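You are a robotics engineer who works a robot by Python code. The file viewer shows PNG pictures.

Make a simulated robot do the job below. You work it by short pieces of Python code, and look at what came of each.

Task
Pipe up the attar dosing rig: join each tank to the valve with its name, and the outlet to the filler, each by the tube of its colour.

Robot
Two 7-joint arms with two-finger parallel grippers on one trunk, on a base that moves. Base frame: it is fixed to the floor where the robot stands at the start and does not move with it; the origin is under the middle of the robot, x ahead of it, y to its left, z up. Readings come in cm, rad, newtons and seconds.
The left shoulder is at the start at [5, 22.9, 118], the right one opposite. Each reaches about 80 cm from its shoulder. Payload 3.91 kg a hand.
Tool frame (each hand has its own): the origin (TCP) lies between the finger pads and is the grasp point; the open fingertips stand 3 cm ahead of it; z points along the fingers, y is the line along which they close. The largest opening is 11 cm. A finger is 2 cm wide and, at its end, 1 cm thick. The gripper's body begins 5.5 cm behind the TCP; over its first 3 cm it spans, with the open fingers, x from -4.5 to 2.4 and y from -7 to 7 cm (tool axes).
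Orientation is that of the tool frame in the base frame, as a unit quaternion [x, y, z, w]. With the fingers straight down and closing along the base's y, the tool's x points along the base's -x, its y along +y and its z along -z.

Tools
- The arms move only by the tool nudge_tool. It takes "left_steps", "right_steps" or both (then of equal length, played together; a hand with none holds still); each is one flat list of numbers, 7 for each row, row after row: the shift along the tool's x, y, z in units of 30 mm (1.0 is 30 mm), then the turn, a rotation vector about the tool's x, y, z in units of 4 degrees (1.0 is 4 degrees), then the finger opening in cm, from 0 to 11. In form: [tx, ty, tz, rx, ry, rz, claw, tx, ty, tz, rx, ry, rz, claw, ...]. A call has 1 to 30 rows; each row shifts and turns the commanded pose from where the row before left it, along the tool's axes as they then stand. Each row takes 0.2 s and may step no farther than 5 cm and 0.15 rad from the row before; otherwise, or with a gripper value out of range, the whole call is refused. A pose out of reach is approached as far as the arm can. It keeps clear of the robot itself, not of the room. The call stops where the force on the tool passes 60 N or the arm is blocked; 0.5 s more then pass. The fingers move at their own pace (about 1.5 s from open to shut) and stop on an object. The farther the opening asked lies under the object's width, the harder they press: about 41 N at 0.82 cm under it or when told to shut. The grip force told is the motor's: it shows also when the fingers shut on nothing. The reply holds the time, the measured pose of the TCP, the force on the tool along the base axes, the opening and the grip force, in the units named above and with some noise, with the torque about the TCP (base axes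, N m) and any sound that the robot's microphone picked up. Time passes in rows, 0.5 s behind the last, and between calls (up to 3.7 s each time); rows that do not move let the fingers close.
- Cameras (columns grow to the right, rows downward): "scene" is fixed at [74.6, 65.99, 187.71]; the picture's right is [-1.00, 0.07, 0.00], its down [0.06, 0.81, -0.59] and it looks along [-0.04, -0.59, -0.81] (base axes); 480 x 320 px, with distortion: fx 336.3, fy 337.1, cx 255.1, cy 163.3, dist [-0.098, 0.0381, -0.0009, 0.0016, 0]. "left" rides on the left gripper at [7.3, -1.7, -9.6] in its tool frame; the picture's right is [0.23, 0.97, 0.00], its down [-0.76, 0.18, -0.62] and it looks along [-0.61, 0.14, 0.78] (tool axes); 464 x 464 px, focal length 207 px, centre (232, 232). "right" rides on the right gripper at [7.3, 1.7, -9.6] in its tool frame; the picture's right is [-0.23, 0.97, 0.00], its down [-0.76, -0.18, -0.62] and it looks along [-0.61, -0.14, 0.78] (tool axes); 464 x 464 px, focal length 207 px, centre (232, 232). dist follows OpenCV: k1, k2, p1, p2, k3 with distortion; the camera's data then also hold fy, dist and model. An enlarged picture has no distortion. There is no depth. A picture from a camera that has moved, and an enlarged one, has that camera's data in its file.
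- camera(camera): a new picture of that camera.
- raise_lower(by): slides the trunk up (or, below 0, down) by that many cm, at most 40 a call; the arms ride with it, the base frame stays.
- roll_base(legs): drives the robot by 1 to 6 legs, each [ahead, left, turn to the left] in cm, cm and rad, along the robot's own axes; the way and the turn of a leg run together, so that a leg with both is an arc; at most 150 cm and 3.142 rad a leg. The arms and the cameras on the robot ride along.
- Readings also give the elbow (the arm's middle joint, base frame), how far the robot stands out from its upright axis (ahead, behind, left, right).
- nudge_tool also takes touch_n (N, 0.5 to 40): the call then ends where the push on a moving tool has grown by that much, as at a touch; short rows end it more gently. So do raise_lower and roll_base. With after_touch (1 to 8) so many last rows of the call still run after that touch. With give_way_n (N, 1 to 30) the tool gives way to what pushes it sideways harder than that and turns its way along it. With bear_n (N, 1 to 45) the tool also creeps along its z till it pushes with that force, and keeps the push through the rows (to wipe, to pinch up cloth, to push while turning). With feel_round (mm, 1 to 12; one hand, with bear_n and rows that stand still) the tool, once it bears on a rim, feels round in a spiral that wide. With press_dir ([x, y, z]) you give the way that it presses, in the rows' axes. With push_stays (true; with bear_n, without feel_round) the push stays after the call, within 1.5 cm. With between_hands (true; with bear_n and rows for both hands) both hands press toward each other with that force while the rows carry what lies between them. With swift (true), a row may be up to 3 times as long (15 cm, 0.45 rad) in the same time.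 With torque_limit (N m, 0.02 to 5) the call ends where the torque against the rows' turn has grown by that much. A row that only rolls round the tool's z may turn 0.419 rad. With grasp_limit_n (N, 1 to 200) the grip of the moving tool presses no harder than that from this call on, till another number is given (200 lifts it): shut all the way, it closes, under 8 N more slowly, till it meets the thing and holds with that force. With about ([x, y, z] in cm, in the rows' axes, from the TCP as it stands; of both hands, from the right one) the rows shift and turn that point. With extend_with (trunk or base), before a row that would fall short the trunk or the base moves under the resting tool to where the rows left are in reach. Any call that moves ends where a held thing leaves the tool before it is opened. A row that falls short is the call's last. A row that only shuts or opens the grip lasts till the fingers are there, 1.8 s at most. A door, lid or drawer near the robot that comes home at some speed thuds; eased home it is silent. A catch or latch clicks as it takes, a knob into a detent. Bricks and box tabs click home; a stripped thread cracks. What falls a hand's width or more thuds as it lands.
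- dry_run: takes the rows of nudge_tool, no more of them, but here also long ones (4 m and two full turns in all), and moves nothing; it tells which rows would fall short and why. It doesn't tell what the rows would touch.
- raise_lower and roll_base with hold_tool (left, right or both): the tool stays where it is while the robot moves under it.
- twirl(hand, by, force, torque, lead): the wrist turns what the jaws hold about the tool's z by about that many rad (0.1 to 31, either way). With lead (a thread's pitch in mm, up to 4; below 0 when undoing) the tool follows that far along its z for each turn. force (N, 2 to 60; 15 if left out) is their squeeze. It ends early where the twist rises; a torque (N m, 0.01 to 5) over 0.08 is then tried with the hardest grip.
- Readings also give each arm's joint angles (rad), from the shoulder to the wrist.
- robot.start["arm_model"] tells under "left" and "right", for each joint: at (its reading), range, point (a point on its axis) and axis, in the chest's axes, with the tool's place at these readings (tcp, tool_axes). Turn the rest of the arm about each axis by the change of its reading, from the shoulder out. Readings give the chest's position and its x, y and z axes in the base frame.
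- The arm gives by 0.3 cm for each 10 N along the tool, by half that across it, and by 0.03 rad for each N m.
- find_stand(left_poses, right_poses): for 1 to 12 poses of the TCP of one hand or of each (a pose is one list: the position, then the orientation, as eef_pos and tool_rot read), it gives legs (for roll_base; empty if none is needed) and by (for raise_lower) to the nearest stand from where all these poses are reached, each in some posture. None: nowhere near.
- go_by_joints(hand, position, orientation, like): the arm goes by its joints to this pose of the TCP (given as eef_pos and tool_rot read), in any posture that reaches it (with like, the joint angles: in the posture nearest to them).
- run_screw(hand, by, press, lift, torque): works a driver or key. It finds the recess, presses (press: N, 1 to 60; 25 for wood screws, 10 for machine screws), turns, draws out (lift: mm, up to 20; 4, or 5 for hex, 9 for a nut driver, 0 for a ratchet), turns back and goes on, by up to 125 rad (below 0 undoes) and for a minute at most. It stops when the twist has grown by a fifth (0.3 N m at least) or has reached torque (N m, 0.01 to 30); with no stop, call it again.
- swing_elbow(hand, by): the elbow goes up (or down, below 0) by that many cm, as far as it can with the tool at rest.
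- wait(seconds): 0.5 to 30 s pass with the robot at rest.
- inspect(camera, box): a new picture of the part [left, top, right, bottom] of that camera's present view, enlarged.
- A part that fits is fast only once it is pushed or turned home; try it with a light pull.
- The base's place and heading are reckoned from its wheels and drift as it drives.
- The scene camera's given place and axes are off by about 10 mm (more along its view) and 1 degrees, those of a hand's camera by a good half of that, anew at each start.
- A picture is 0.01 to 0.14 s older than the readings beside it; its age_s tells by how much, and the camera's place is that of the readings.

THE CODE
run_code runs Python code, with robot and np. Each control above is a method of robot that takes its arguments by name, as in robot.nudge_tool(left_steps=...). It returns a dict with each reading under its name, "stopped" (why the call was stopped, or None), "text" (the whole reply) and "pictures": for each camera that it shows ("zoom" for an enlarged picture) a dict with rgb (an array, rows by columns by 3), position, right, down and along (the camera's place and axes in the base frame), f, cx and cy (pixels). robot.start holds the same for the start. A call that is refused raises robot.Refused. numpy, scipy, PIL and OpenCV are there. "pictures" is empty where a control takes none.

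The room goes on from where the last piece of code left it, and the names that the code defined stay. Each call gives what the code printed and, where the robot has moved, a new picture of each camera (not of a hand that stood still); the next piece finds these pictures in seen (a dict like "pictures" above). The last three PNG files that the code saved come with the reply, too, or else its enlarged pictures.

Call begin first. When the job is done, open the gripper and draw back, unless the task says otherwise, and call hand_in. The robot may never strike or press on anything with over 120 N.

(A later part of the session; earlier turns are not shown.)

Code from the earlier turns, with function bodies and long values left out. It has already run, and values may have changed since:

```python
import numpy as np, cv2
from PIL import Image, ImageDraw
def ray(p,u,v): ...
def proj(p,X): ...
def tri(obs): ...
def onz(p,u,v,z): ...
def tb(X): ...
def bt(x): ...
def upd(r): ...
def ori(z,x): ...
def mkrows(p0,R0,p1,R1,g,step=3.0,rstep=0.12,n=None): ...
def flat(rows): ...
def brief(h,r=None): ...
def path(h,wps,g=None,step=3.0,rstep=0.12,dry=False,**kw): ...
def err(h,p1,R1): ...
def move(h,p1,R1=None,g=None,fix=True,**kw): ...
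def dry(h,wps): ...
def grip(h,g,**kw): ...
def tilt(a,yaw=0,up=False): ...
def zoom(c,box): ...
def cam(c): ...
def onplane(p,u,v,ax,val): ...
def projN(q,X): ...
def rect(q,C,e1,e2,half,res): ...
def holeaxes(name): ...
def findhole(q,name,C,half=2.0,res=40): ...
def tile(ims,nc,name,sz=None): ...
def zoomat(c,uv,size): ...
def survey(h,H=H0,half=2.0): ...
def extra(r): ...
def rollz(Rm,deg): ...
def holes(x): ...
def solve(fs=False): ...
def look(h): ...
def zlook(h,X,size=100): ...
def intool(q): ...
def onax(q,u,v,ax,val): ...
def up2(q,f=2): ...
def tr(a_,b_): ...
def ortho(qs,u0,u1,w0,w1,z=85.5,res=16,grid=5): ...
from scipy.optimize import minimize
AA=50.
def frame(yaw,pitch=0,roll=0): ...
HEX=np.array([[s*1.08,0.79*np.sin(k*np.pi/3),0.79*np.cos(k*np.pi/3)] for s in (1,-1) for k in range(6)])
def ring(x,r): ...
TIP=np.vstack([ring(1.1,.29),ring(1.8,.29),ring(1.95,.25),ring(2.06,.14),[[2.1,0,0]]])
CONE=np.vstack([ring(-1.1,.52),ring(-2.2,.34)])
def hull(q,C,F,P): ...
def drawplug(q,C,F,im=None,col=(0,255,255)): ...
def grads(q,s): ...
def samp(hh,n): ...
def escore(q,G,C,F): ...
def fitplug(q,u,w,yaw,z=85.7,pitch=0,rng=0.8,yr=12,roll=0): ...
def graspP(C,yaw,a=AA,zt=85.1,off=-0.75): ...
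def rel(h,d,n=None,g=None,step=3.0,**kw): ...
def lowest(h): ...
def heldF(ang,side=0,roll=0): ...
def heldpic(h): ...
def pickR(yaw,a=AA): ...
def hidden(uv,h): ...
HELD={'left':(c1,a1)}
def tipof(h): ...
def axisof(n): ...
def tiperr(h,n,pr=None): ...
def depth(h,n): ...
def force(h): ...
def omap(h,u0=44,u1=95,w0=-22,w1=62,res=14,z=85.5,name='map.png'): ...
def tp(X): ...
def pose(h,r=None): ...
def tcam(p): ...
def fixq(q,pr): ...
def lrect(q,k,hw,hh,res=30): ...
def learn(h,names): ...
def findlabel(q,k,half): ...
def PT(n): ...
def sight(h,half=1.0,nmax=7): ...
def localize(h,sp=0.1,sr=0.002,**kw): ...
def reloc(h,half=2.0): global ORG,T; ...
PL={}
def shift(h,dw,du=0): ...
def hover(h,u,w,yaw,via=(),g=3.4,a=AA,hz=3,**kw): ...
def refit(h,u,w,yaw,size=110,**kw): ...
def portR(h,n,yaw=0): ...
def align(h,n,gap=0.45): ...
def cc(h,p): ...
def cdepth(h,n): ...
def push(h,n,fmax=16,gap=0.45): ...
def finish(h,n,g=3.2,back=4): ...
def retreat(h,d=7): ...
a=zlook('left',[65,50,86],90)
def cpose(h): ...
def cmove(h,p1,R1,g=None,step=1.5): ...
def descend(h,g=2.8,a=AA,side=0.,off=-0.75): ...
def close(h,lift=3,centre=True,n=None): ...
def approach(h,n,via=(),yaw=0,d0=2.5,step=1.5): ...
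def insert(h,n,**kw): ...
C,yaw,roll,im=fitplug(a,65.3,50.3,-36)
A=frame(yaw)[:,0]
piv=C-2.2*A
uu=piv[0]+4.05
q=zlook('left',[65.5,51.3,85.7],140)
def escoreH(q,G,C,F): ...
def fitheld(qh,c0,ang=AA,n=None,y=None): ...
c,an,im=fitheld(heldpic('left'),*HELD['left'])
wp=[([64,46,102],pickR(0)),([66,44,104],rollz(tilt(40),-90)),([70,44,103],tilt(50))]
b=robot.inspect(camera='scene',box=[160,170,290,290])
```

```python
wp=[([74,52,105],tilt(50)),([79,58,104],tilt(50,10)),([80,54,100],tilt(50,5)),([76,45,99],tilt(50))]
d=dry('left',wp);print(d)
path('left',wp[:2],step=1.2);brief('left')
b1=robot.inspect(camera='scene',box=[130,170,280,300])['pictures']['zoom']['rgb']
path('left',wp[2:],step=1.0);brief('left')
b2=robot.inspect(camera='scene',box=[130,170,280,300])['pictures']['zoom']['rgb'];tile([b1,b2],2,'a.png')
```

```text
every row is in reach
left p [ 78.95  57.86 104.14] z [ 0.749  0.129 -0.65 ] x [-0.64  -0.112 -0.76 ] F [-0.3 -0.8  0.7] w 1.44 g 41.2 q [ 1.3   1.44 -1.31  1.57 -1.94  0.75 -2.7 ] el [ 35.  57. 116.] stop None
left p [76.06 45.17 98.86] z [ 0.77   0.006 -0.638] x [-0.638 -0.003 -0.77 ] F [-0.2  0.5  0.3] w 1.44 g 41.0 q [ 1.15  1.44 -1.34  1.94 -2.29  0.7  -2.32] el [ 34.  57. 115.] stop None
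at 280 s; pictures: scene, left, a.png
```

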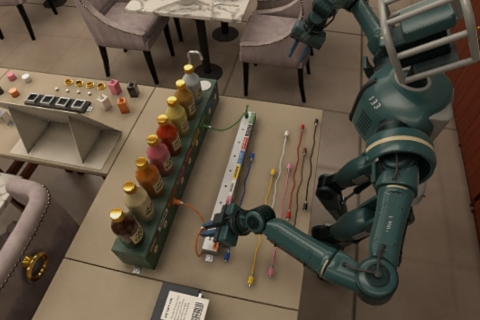

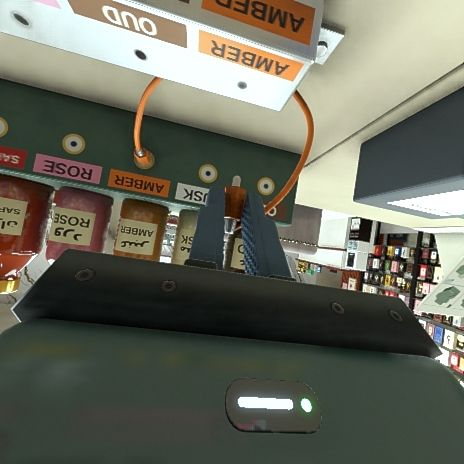

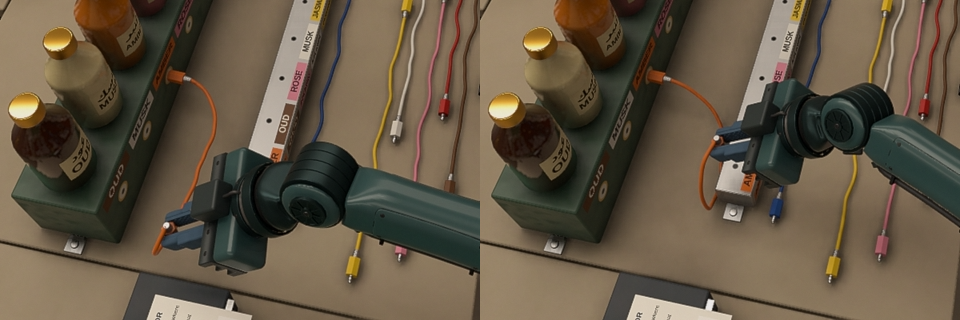

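```python
if approach('left','VAMBER'):
    if insert('left','VAMBER'):
        retreat('left',6)
        path('left',[([62,40,110],tilt(25))],g=3.4)
        b=robot.inspect(camera='scene',box=[130,170,280,300]);Image.fromarray(b['pictures']['zoom']['rgb']).save('b.png')
```

```text
left p [75.21 44.04 95.49] z [ 0.765 -0.005 -0.644] x [-0.644  0.003 -0.765] F [-0.   0.5 -0.5] w 1.44 g 40.8 q [ 1.08  1.43 -1.36  1.95 -2.42  0.66 -2.21] el [ 35.  57. 115.] stop None
held [-0.11  0.04  2.99] s 1.83 n 2.36 ang 50.1 score 4.59
loc LVAMB LVOUD VAMBE VOUD VROSE ROUD LRROS [0.18 0.01 0.04] [-0.001 -0.    -0.001] maxres 0.6
tip-hole [ 0.29 -0.16  2.52] along -2.52 axis [-0.001 -0.001 -1.   ]
loc LVAMB LVOUD VAMBE VOUD VROSE LRROS RROSE [ 0.08 -0.01  0.05] [-0.001 -0.001 -0.002] maxres 0.5
tip-hole [-0.01  0.06  0.46] along -0.46 axis [-0.002 -0.001 -1.   ]
  >> heard: snap
push 0.03/0/1 0.15/1/1 0.31/2/1 0.41/4/1 0.41/5/1 0.44/6/1 0.50/6/2 0.57/8/2 0.56/11/2 0.67/11/2 0.85/9/1 1.03/12/1 1.03/14/2 1.08/17/3 snap True F [-1.5  2.4 16.7]
pull 1.05/-6 1.17/-4 1.07/-3 1.06/-3 0.94/-1 1.08/2 0.99/4
at 299 s; pictures: scene, left, a.png, b.png
```

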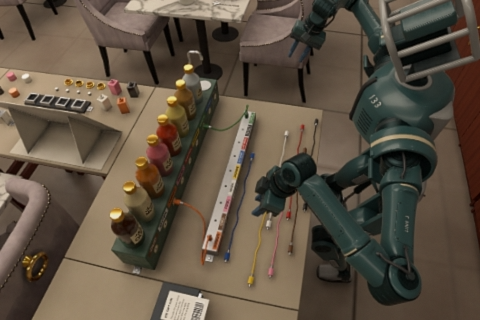

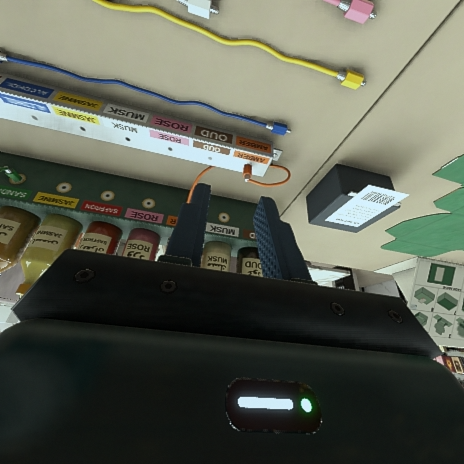

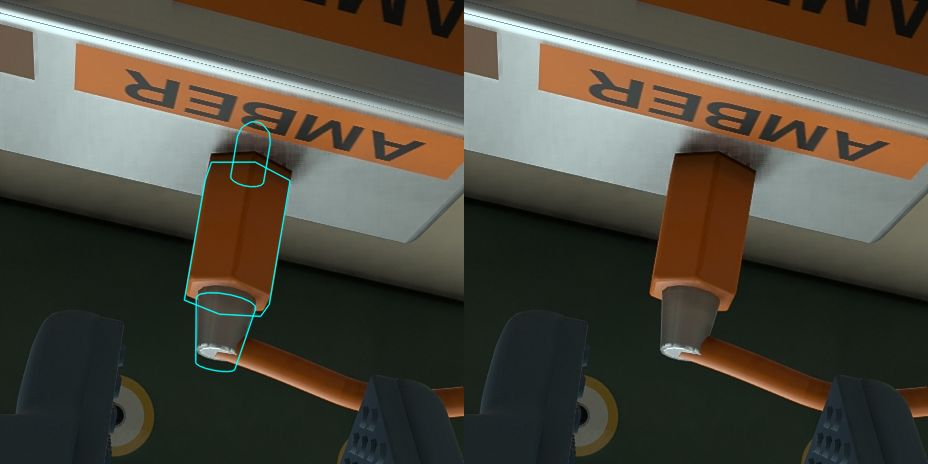

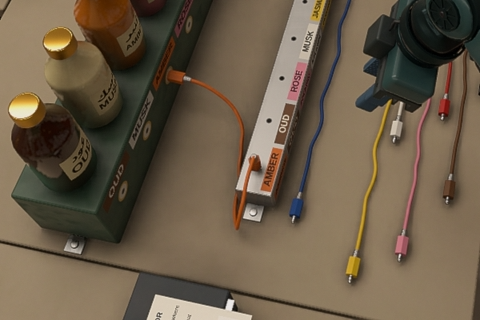

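```python
q=hover('left',71.6,7.6,-90,via=[([66,22,108],tilt(10,60))],g=3.0,hz=4)
C,yaw=PL['left']
pr=localize('left');print(pr[0]-cpose('left')[0])
Image.fromarray(ortho([look('left'),fixq(q,pr)],64,80,0,18,85.7,36,2)).save('b.png')
```

```text
left p [71.61 10.85 93.47] z [ 0.001 -0.644 -0.765] x [ 0.001 -0.765  0.644] F [ 0.6 -0.   0.2] w 3.0 g 0.1 q [ 1.18  0.71 -1.35  1.66 -1.38  1.02 -0.8 ] el [ 52.  46. 109.] stop None
plug [71.49  7.63 85.7 ] yaw -92.0 roll -10 score 4.23
loc VALCO LVSAF VSAFF LVOUT VOUTL [ 0.04 -0.    0.09] [-0. -0. -0.] maxres 0.2
[ 0.038 -0.004  0.093]
at 303 s; pictures: scene, left, a.png, b.png
```

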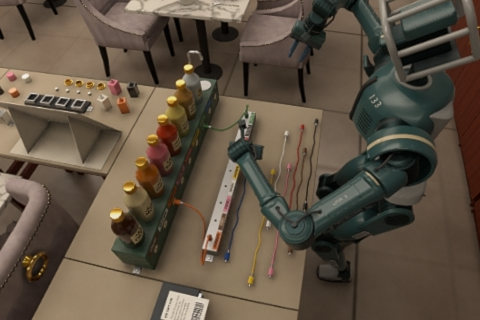

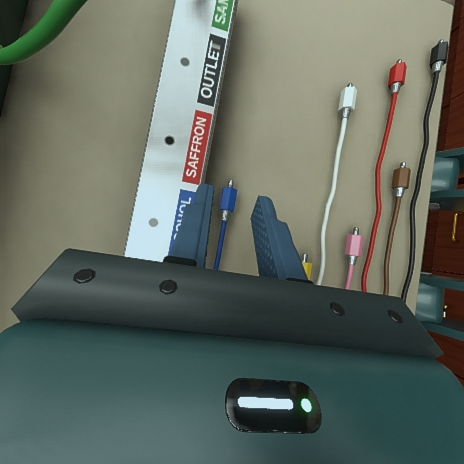

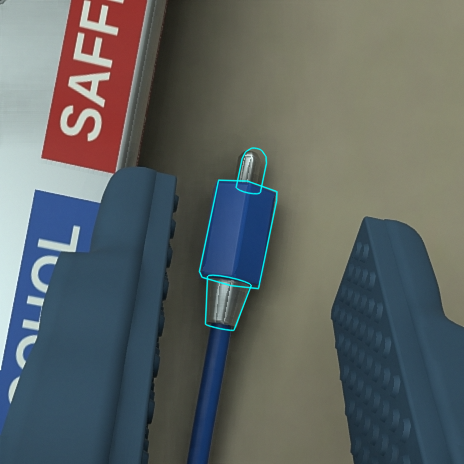

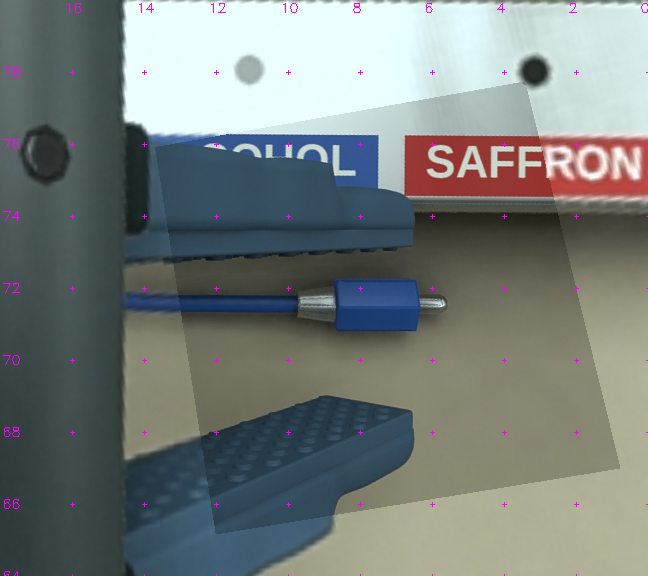

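```python
p,Rm=graspP([71.42,11.0,85.7],-90)
cmove('left',p+[0,0,5],Rm,g=1.4);grip('left',1.4)
cmove('left',p+[0,0,4.5],Rm)
r=rel('left',[0,0,-4.45],n=20,touch_n=3);brief('left');print(lowest('left'))
if lowest('left')[2]<85.4:
    rel('left',[-3.5,0,0.05],step=0.5)
    grip('left',2.8);rel('left',[0,0,3]);rel('left',[0,-1.5,2],g=3.4)
    q=zlook('left',[68.3,7.8,85.7],130)
    Image.fromarray(ortho([look('left'),q],62,78,0,18,85.7,30,2)).save('b.png')
```

```text
left p [71.56 12.95 88.26] z [ 0.006 -0.642 -0.767] x [-0.005 -0.767  0.642] F [0.9 0.4 0.3] w 1.38 g 0.1 q [ 1.08  0.74 -1.37  1.61 -1.4   0.96 -0.93] el [ 51.  46. 107.] stop None
[71.578 11.756 85.279]
at 313 s; pictures: scene, left, b.png
```

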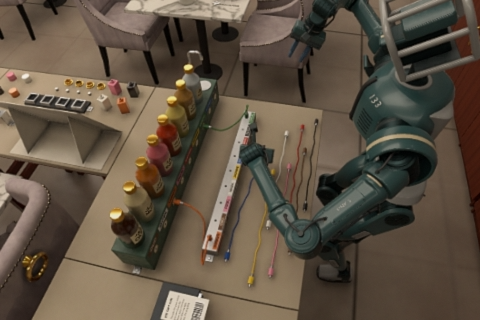

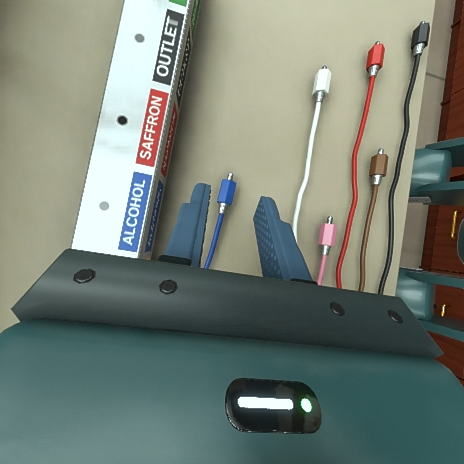

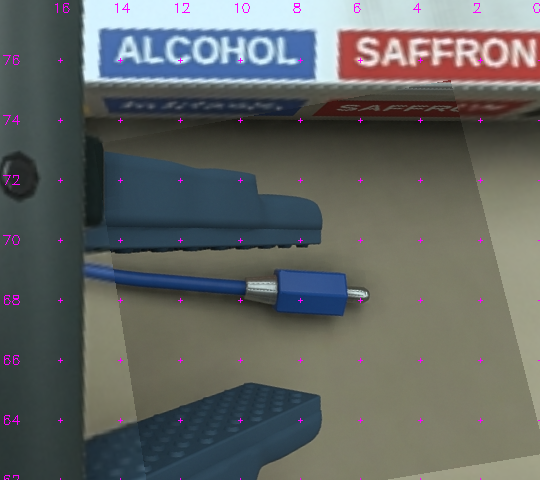

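```python
refit('left',68.3,7.6,-96)
if descend('left'):
    close('left');Image.open('a.png').save('c.png')
    ok=approach('left','VALCOHOL',via=[([64,6,96],pickR(-100)),([58,1,97],pickR(-100)),([64,5,102],rollz(tilt(30,-40),-70))])
```

```text
plug [68.28  7.72 85.7 ] yaw -93.4 roll 1 score 4.36
plug [68.23  7.62 85.7 ] yaw -93.2 roll -1 score 4.22
  >> stopped in row 17 (left hand): the force on the tool changed by as much as was asked; the commanded pose now lies on the row's line, as far along as the tool got
lowest [68.41  8.28 84.99] F [-1.3  0.4  0.6]
plug [68.17  7.63 85.7 ] yaw -95.4 roll -14 score 4.14
in tool [-0.03  0.2   2.93] [0.766 0.036 0.642] s 1.86
left p [68.1   9.69 91.02] z [-0.038 -0.641 -0.767] x [-0.044 -0.766  0.642] F [-0.2  0.4  0.3] w 1.39 g 40.8 q [ 1.11  0.72 -1.36  1.75 -1.45  0.99 -0.79] el [ 51.  46. 107.] stop None
held [-0.09  0.08  3.01] s 1.86 n 2.36 ang 50.1 score 3.84
left p [74.91 10.91 95.67] z [ 0.767 -0.002 -0.642] x [-0.642 -0.002 -0.767] F [ 0.2 -0.2 -0.4] w 1.39 g 41.5 q [ 1.61  0.46 -1.96  1.98 -2.6   1.32 -1.32] el [ 58.  39. 118.] stop None
held [-0.08  0.06  3.01] s 1.87 n 2.36 ang 50.1 score 4.71
loc LVALC LVSAF VALCO VSAFF LVJAS VJASM VOUTL [0.11 0.08 0.01] [-0.001 -0.    -0.001] maxres 2.2
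tip-hole [ 0.2  -0.25  2.59] along -2.59 axis [ 0.001 -0.003 -1.   ]
at 330 s; pictures: scene, left, c.png, a.png
```

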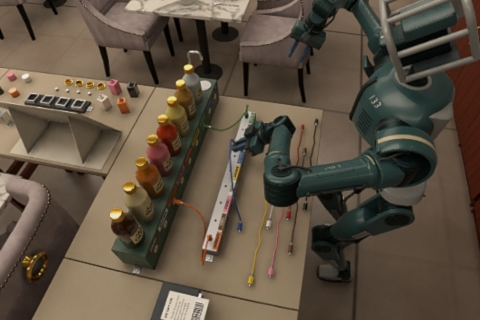

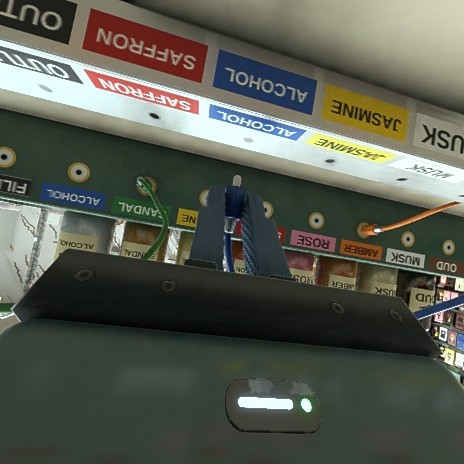

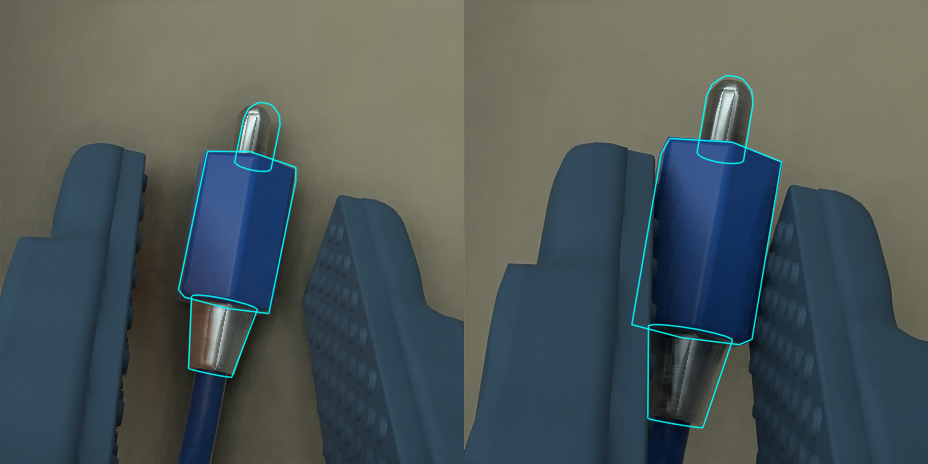

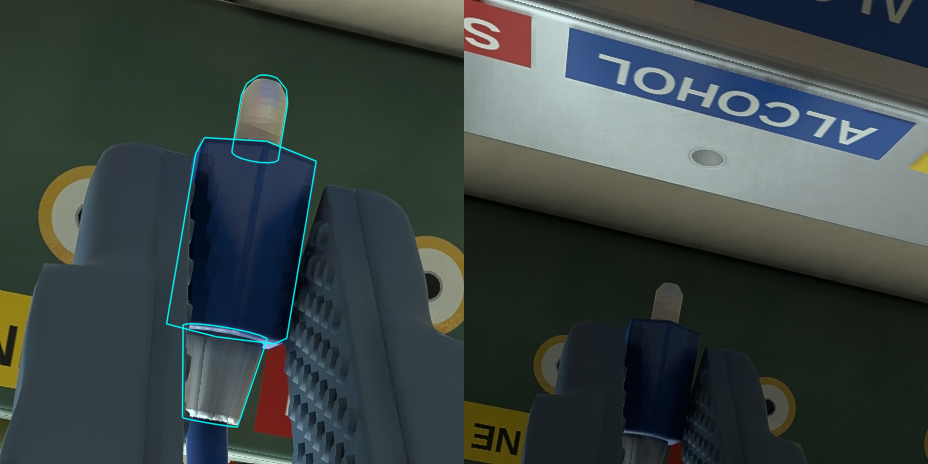

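```python
if insert('left','VALCOHOL'):
    retreat('left')
    path('left',[([60,16,112],tilt(25)),([66,27,118],tilt(-10))],g=11);brief('left')
    omap('left',res=12)
```

```text
loc LVALC LVSAF VALCO VSAFF VJASM VOUTL VMUSK [-0.02 -0.04  0.09] [-0.001 -0.    -0.001] maxres 0.6
tip-hole [-0.05 -0.04  0.43] along -0.43 axis [ 0.    -0.004 -1.   ]
  >> heard: snap
push 0.11/0/0 0.03/0/2 0.06/1/1 0.27/4/2 0.39/5/1 0.51/5/1 0.54/7/1 0.56/10/2 0.56/11/3 1.02/9/2 1.01/9/2 1.03/13/1 1.11/15/2 0.85/19/3 snap True F [-0.7  3.4 19.3]
pull 0.97/-4 1.03/-2 0.96/-2 0.95/-1 0.97/1 0.94/4
left p [ 65.88  26.88 118.1 ] z [-0.176 -0.006 -0.984] x [-0.984  0.007  0.176] F [1.  0.7 0.4] w 10.98 g 0.1 q [ 2.04  0.8  -1.62  1.64 -1.07  1.94 -2.23] el [ 50.  48. 128.] stop None
at 350 s; pictures: scene, left, a.png, map.png
```

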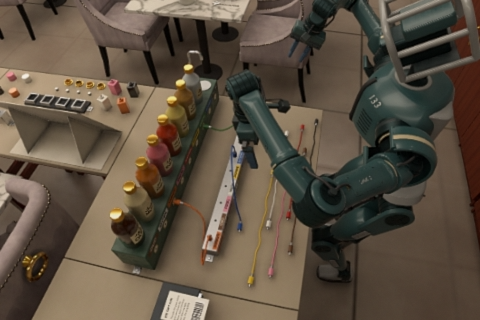

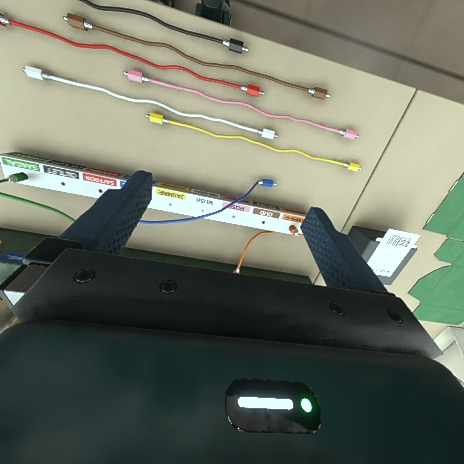

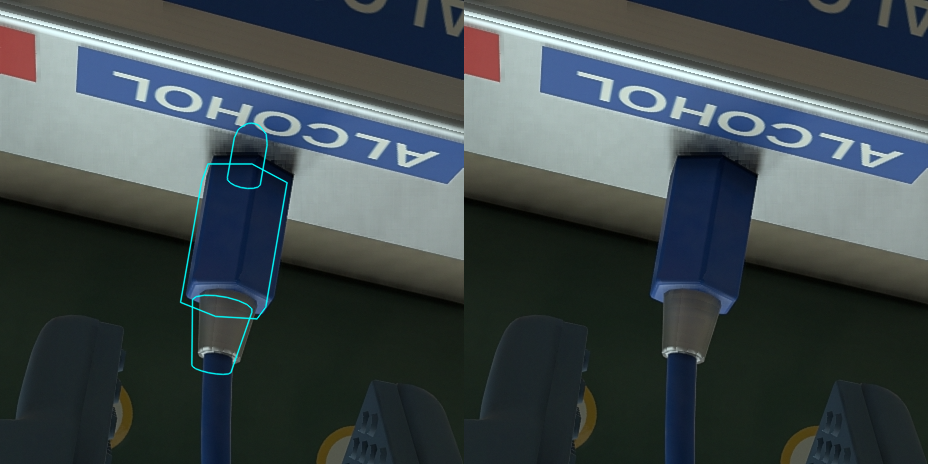

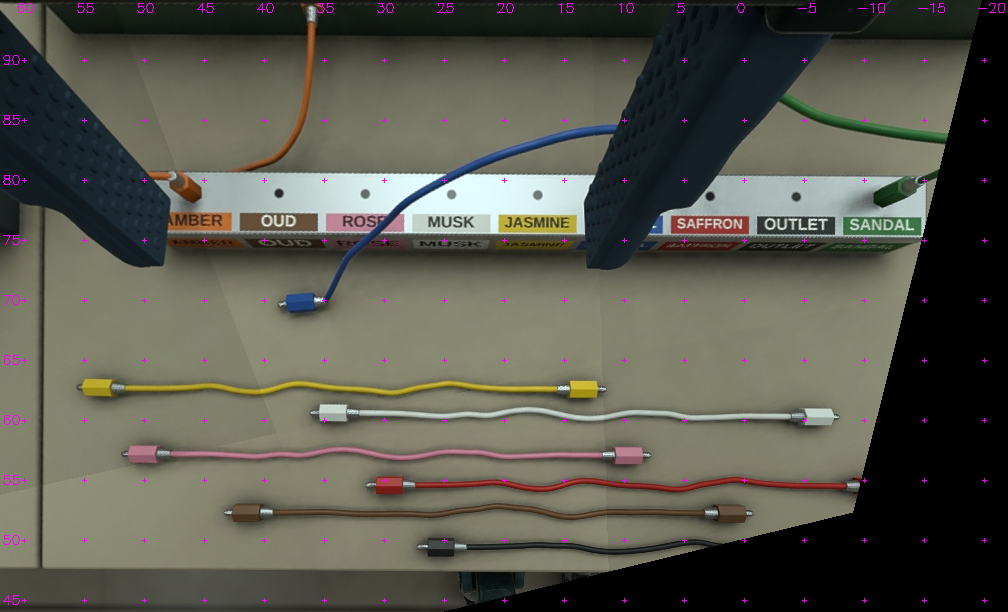

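```python
move('left',[62,24,112],tilt(22),fix=False)
shift('left',12)
reloc('left')
move('left',[54,62,116],rollz(tilt(20),-45),fix=False)
q=hover('right',69.8,37,95,via=[([60,12,114],rollz(tilt(10),90)),([64,30,108],pickR(95,70))])
```

```text
None
loc LVOUD LVMUS VROSE LVAMB VOUD VMUSK LVJAS VJASM LVALC LVSAF LRROS LRMUS [0.08 0.02 0.05] [-0.001 -0.     0.001] maxres 0.5
chest now [ 24.1  15.4 117.9]
right p [69.99 33.7  92.5 ] z [-0.056  0.641 -0.765] x [-0.071  0.762  0.643] F [-0.2 -0.3  0.2] w 3.43 g 0.1 q [ 1.22  0.01 -1.44  1.23 -1.59  0.96 -0.58] el [ 58.  -6. 108.] stop None
plug [69.79 36.94 85.7 ] yaw 92.8 roll -2 score 4.50
at 360 s; pictures: scene, right, left, a.png
```

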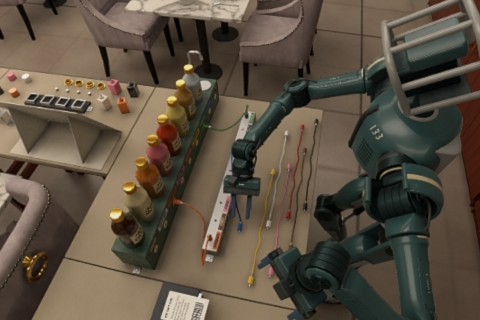

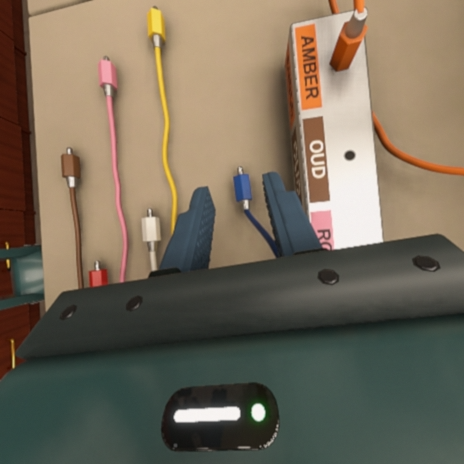

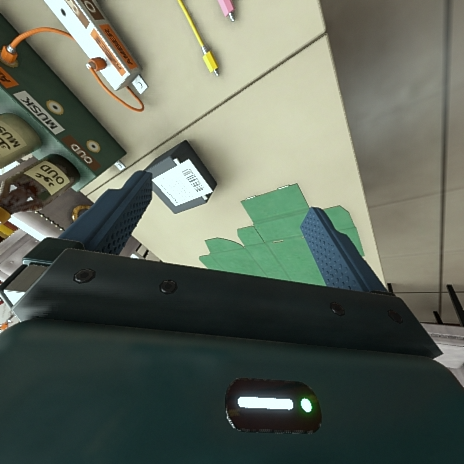

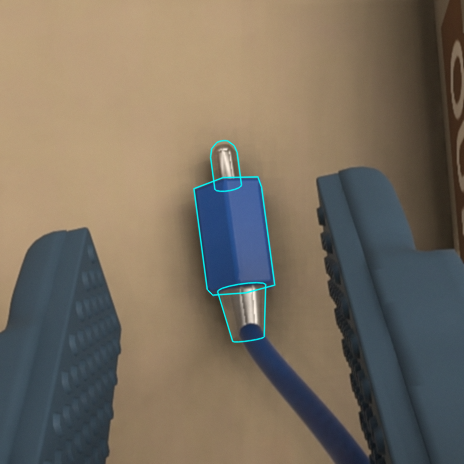

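```python
if descend('right',g=2.6):
    close('right');Image.open('a.png').save('c.png')
    wp=[([71,32,102],pickR(90)),([80,18,108],pickR(40)),([82,0,106],pickR(0))]
    print(dry('right',wp));path('right',wp,step=1.5,rstep=0.08);brief('right')
    b=robot.inspect(camera='scene',box=[170,70,290,190]);Image.fromarray(b['pictures']['zoom']['rgb']).save('b.png')
```

```text
plug [69.63 37.83 85.7 ] yaw 72.4 roll -1 score 4.03
  >> stopped in row 11 (right hand): the force on the tool changed by as much as was asked; the commanded pose now lies on the row's line, as far along as the tool got
lowest [68.99 37.32 85.87] F [ 0.4 -0.1 -0.2]
plug [69.97 38.28 85.7 ] yaw 70.8 roll -21 score 2.06
in tool [-0.18  0.64  3.96] [0.767 0.023 0.642] s 2.41
at 365 s; pictures: scene, right, a.png
```

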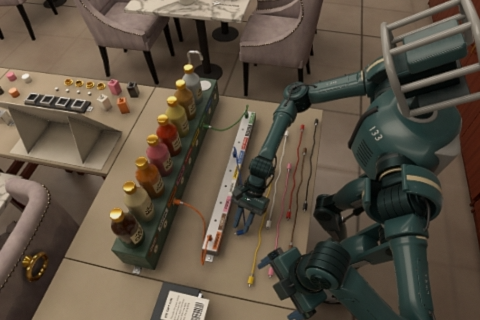

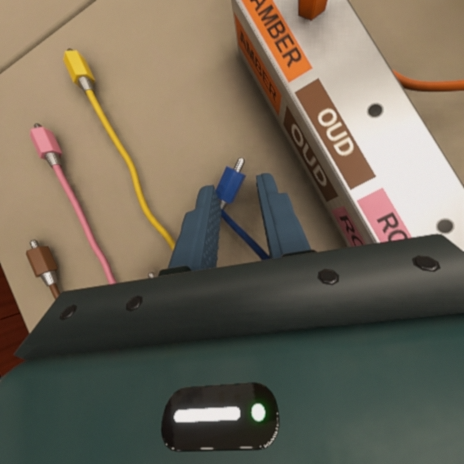

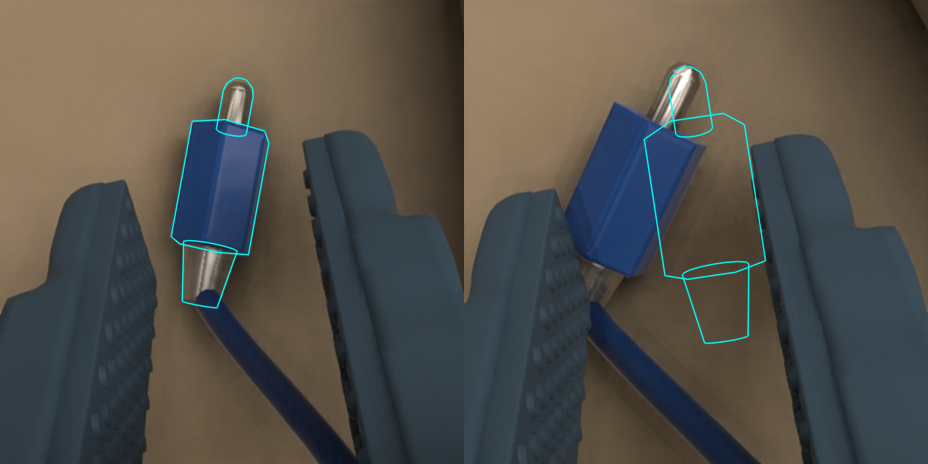

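```python
rel('right',[0,0,5],step=1,g=3.4);rel('right',[-1,-1,2])
def lookmap(h,u,w,half=7,size=150,name='b.png'):
    q=zlook(h,[u,w,85.7],size)
    Image.fromarray(ortho([look(h),q],u-half,u+half,w-half,w+half,85.7,32,2)).save(name);return q
q=lookmap('right',69.5,38.5)
```

```text
at 367 s; pictures: scene, right, b.png
```

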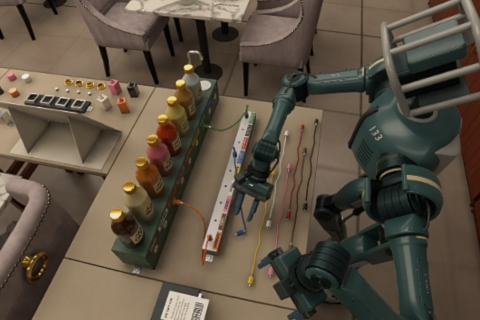

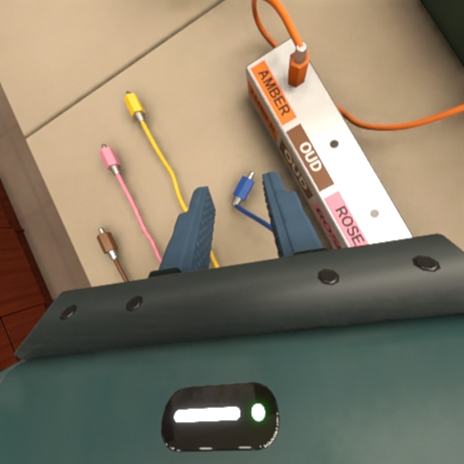

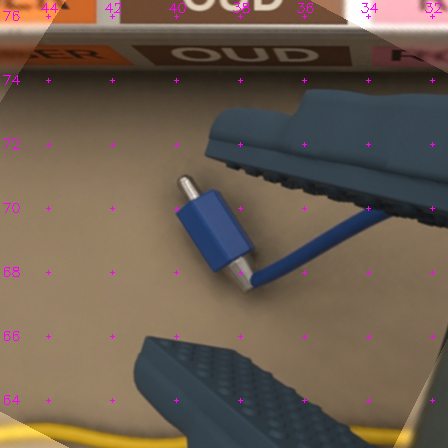

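```python
q=hover('right',69.3,38.8,32)
if descend('right',g=2.4):
    close('right');Image.open('a.png').save('c.png')
    wp=[([70,34,102],pickR(32)),([80,18,108],pickR(20)),([82,0,106],pickR(0))]
    print(dry('right',wp));path('right',wp,step=1.5,rstep=0.08);brief('right')
    b=robot.inspect(camera='scene',box=[170,70,290,190]);Image.fromarray(b['pictures']['zoom']['rgb']).save('b.png')
```

```text
right p [66.5  37.07 92.7 ] z [ 0.544  0.344 -0.765] x [0.648 0.407 0.644] F [ 0.3 -0.   0. ] w 3.44 g 0.0 q [ 1.23 -0.19 -1.61  1.48 -2.55  1.28  1.21] el [ 57.   1. 108.] stop None
plug [69.22 38.76 85.7 ] yaw 32.6 roll -1 score 4.28
plug [69.22 38.87 85.7 ] yaw 32.7 roll -1 score 4.40
  >> stopped in row 17 (right hand): the force on the tool changed by as much as was asked; the commanded pose now lies on the row's line, as far along as the tool got
lowest [68.55 38.41 84.95] F [0.2 0.1 1.2]
plug [69.15 38.97 85.7 ] yaw 23.3 roll 2 score 3.93
in tool [ 0.1  -0.15  3.  ] [0.754 0.16  0.637] s 2.01
at 374 s; pictures: scene, right, a.png
```

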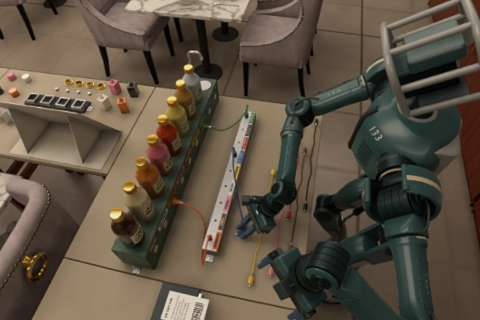

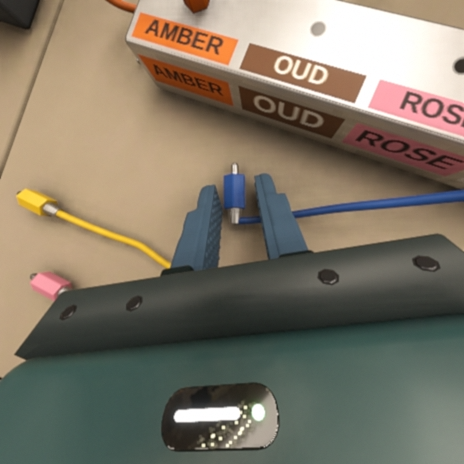

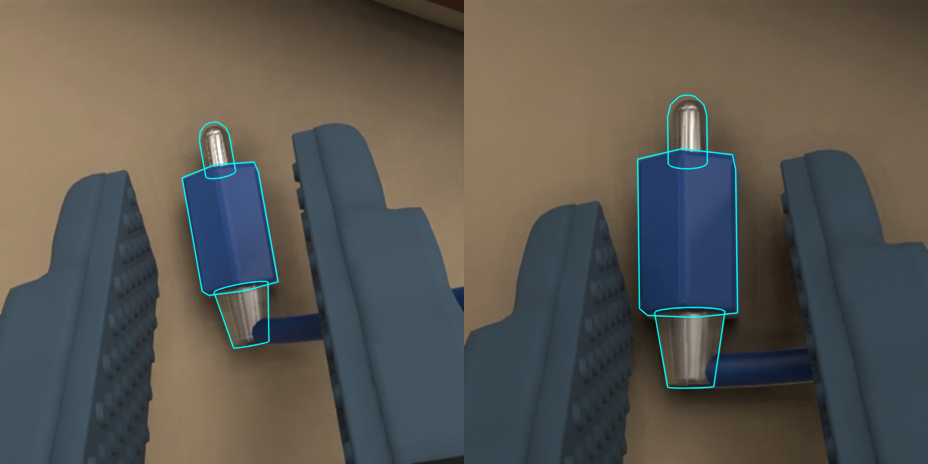

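```python
close('right');Image.open('a.png').save('c.png')
wp=[([70,34,102],pickR(32)),([80,18,108],pickR(20)),([82,0,106],pickR(0))]
print(dry('right',wp));path('right',wp,step=1.5,rstep=0.08);brief('right')
b=robot.inspect(camera='scene',box=[170,70,290,190]);Image.fromarray(b['pictures']['zoom']['rgb']).save('b.png')
```

```text
right p [67.54 38.06 90.93] z [ 0.542  0.348 -0.765] x [0.645 0.411 0.644] F [-0.5  0.6  0.2] w 1.42 g 41.0 q [ 1.2  -0.22 -1.62  1.38 -2.57  1.22  1.18] el [ 57.   1. 107.] stop None
held [0.19 0.01 3.25] s 2.25 n 2.36 ang 49.8 score 3.80
every row is in reach
right p [ 82.08  -0.11 106.04] z [ 0.645  0.001 -0.764] x [0.764 0.004 0.645] F [ 0.7  0.1 -0.2] w 1.42 g 40.8 q [ 1.41  0.67 -1.26  1.78 -2.26  1.45  1.04] el [ 54. -25. 114.] stop None
at 385 s; pictures: scene, right, a.png, c.png, b.png
```

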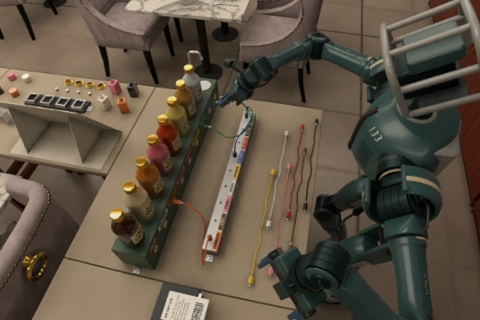

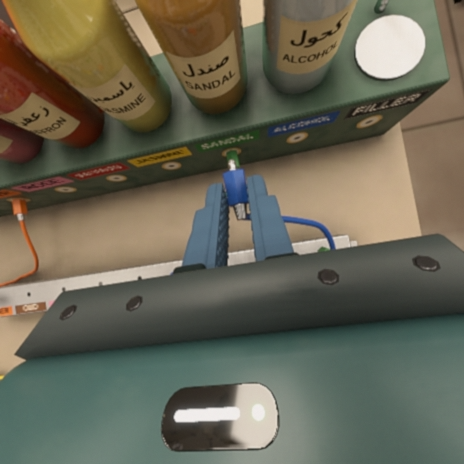

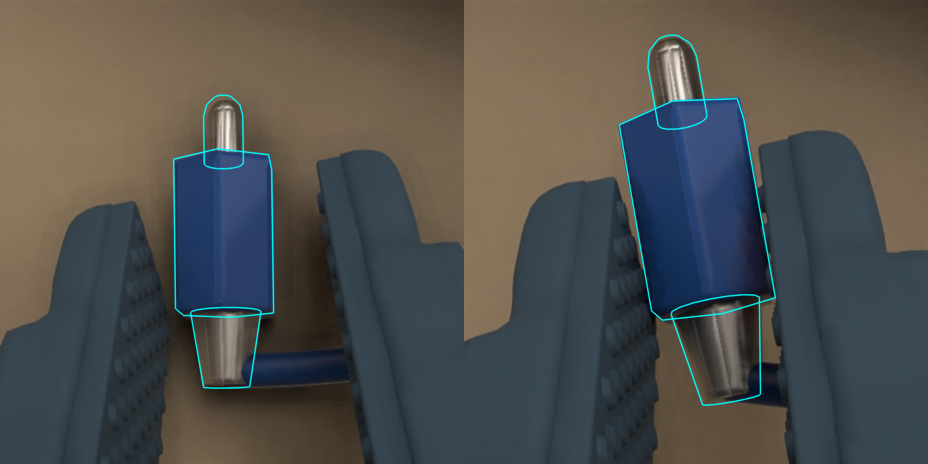

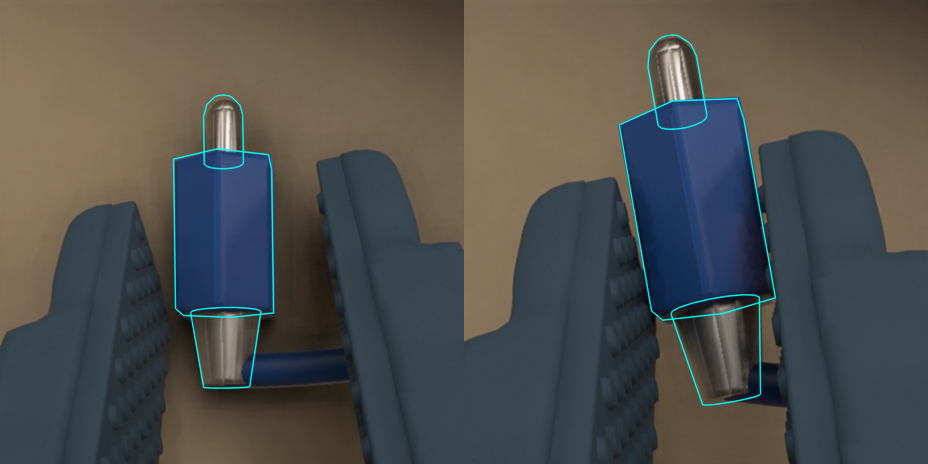

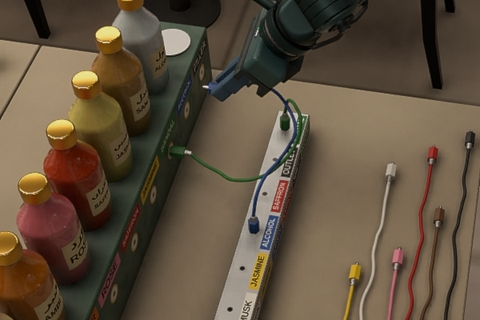

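```python
ok=approach('right','RALCOHOL',via=[([86,-7,103],pickR(0))],d0=2.0)
b=robot.inspect(camera='scene',box=[170,70,290,190]);Image.fromarray(b['pictures']['zoom']['rgb']).save('b.png')
```

```text
right p [85.71 -7.4  93.55] z [ 0.642 -0.004 -0.767] x [ 0.767 -0.002  0.642] F [ 0.9 -0.6 -0.2] w 1.42 g 41.3 q [ 1.19  0.77 -1.33  1.6  -2.39  1.09  0.95] el [ 51. -28. 109.] stop None
held [0.2  0.01 3.26] s 2.26 n 2.36 ang 49.8 score 3.22
loc LRALC LRFIL RALCO LRSAN RFILL RJASM [-0.04  0.16 -0.03] [-0.    -0.    -0.001] maxres 0.7
tip-hole [-2.04  0.06 -0.01] along -2.04 axis [ 1.    -0.006 -0.003]
at 388 s; pictures: scene, right, a.png, b.png
```

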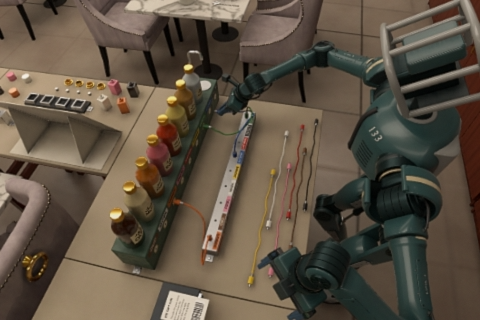

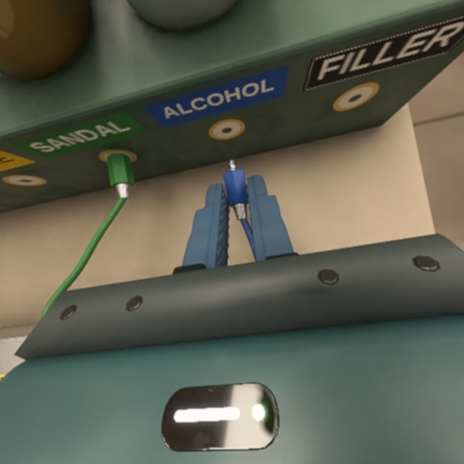

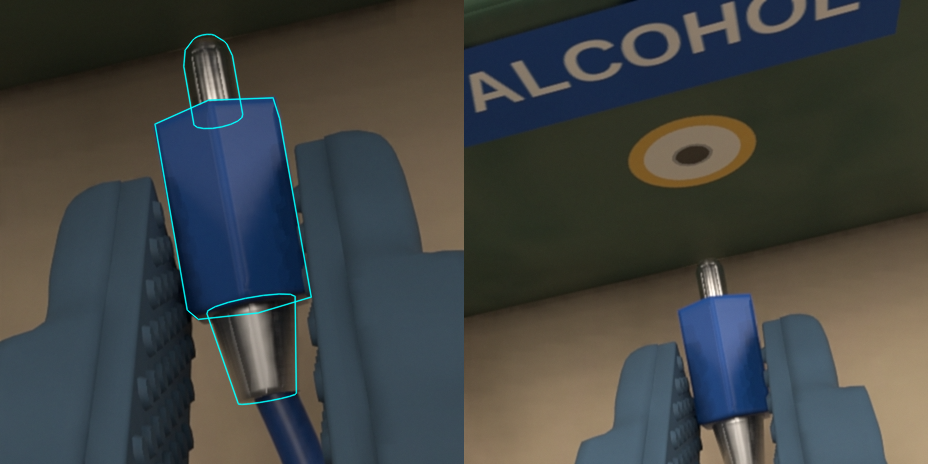

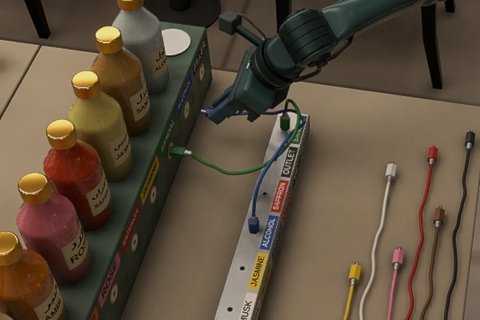

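```python
if insert('right','RALCOHOL'):
    rel('right',[-2,0,10],step=1.5)
    path('right',[([76,-6,116],pickR(0,60)),([66,-2,118],rollz(tilt(10),90)),([70,0,116],tilt(0))],g=11);brief('right')
    omap('right',res=14,w0=-24,w1=36)
    b=robot.inspect(camera='scene',box=[170,70,290,190]);Image.fromarray(b['pictures']['zoom']['rgb']).save('b.png')
```

```text
loc LRALC LRFIL RALCO LRSAN RFILL RJASM [-0.03  0.13  0.03] [-0.001 -0.    -0.001] maxres 0.8
tip-hole [-0.46  0.05 -0.04] along -0.46 axis [ 1.    -0.005 -0.003]
  >> heard: snap
push -0.02/1/0 0.33/1/1 0.16/5/1 0.41/4/1 0.47/4/3 0.62/6/1 0.68/8/1 0.69/11/1 1.00/9/1 0.99/10/0 1.09/11/2 1.26/13/2 1.14/17/1 snap True F [-16.8   0.4  -1.4]
pull 1.13/-2 1.01/0 1.00/0 1.07/3 1.01/6
right p [ 70.15  -0.18 116.01] z [ 0.002  0.    -1.   ] x [-1.    -0.001 -0.002] F [-0.8  0.7  0.4] w 10.98 g 0.1 q [ 1.95  0.63 -1.55  1.61 -1.25  1.8  -2.12] el [ 54. -24. 127.] stop None
at 411 s; pictures: scene, right, a.png, map.png, b.png
```

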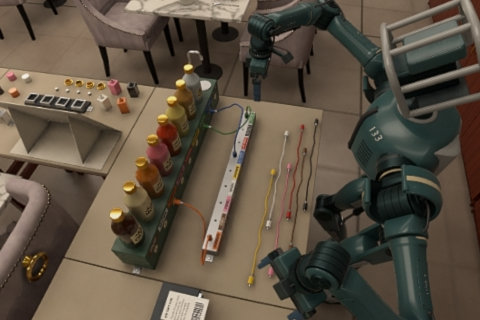

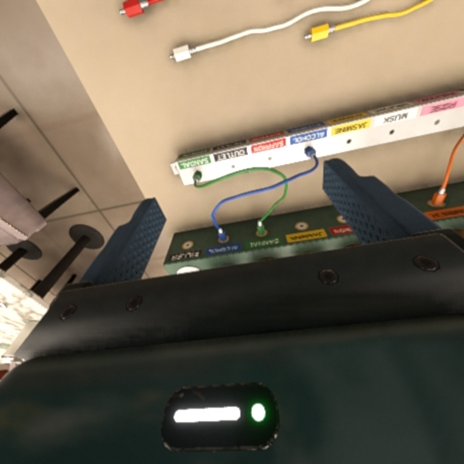

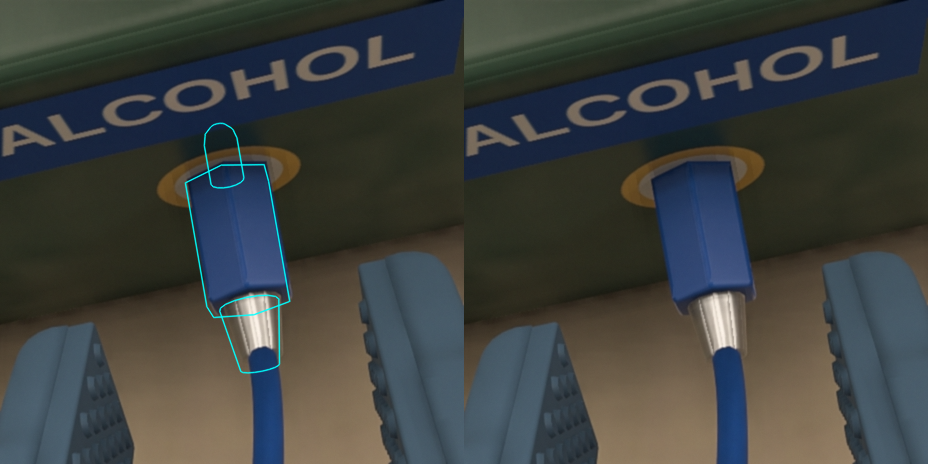

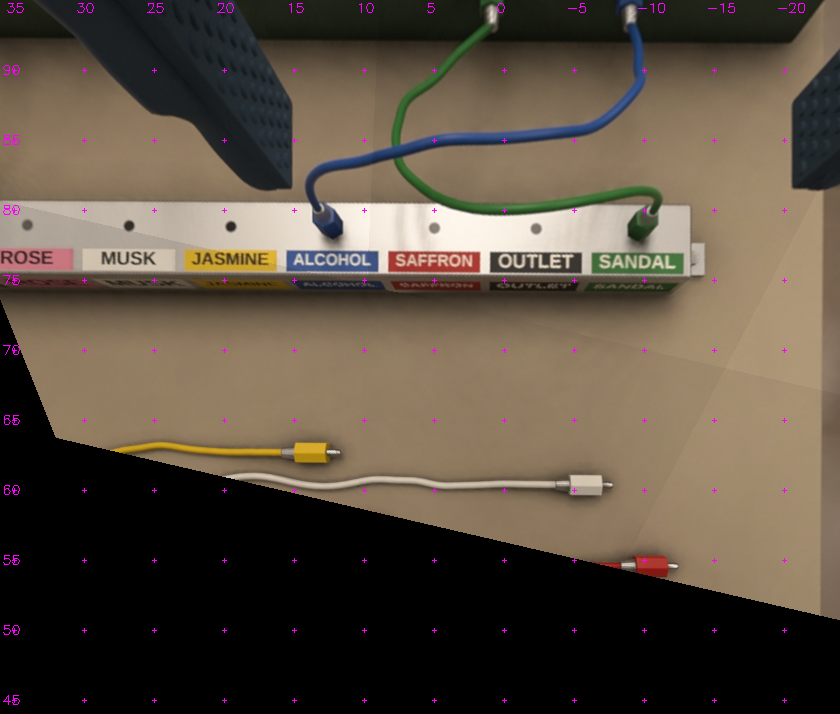

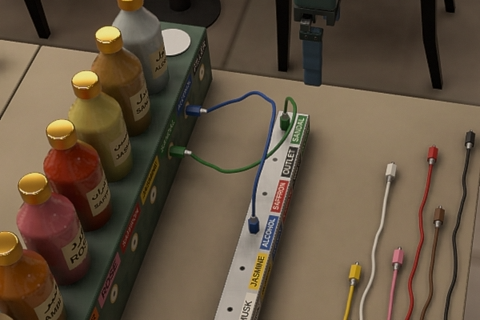

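```python
PARK={'right':([58,-18,116],rollz(tilt(20),60)),'left':([56,56,116],rollz(tilt(20),-45))}
def park(h,via=()): path(h,list(via)+[PARK[h]],g=3.4)
park('right')
q=hover('left',62.7,13.6,-90,via=[([62,30,112],tilt(10,60))])
if descend('left',g=2.4):
    close('left');Image.open('a.png').save('c.png')
```

```text
left p [62.73 16.61 92.6 ] z [ 0.003 -0.644 -0.765] x [ 0.002 -0.765  0.644] F [-0.2  0.2 -0.3] w 3.37 g 0.1 q [ 1.45  0.7  -1.79  2.   -1.54  0.67 -0.37] el [ 54.  57. 114.] stop None
plug [62.78 13.59 85.7 ] yaw -90.3 roll 0 score 5.33
plug [62.89 13.47 85.7 ] yaw -90.3 roll 2 score 5.27
  >> stopped in row 14 (left hand): the force on the tool changed by as much as was asked; the commanded pose now lies on the row's line, as far along as the tool got
lowest [62.91 14.47 85.31] F [ 0.6 -0.4  0.8]
plug [62.83 13.58 85.7 ] yaw -90.5 roll 1 score 5.25
in tool [-0.07  0.07  3.32] [0.766 0.001 0.643] s 2.08
at 424 s; pictures: scene, right, left, a.png
```

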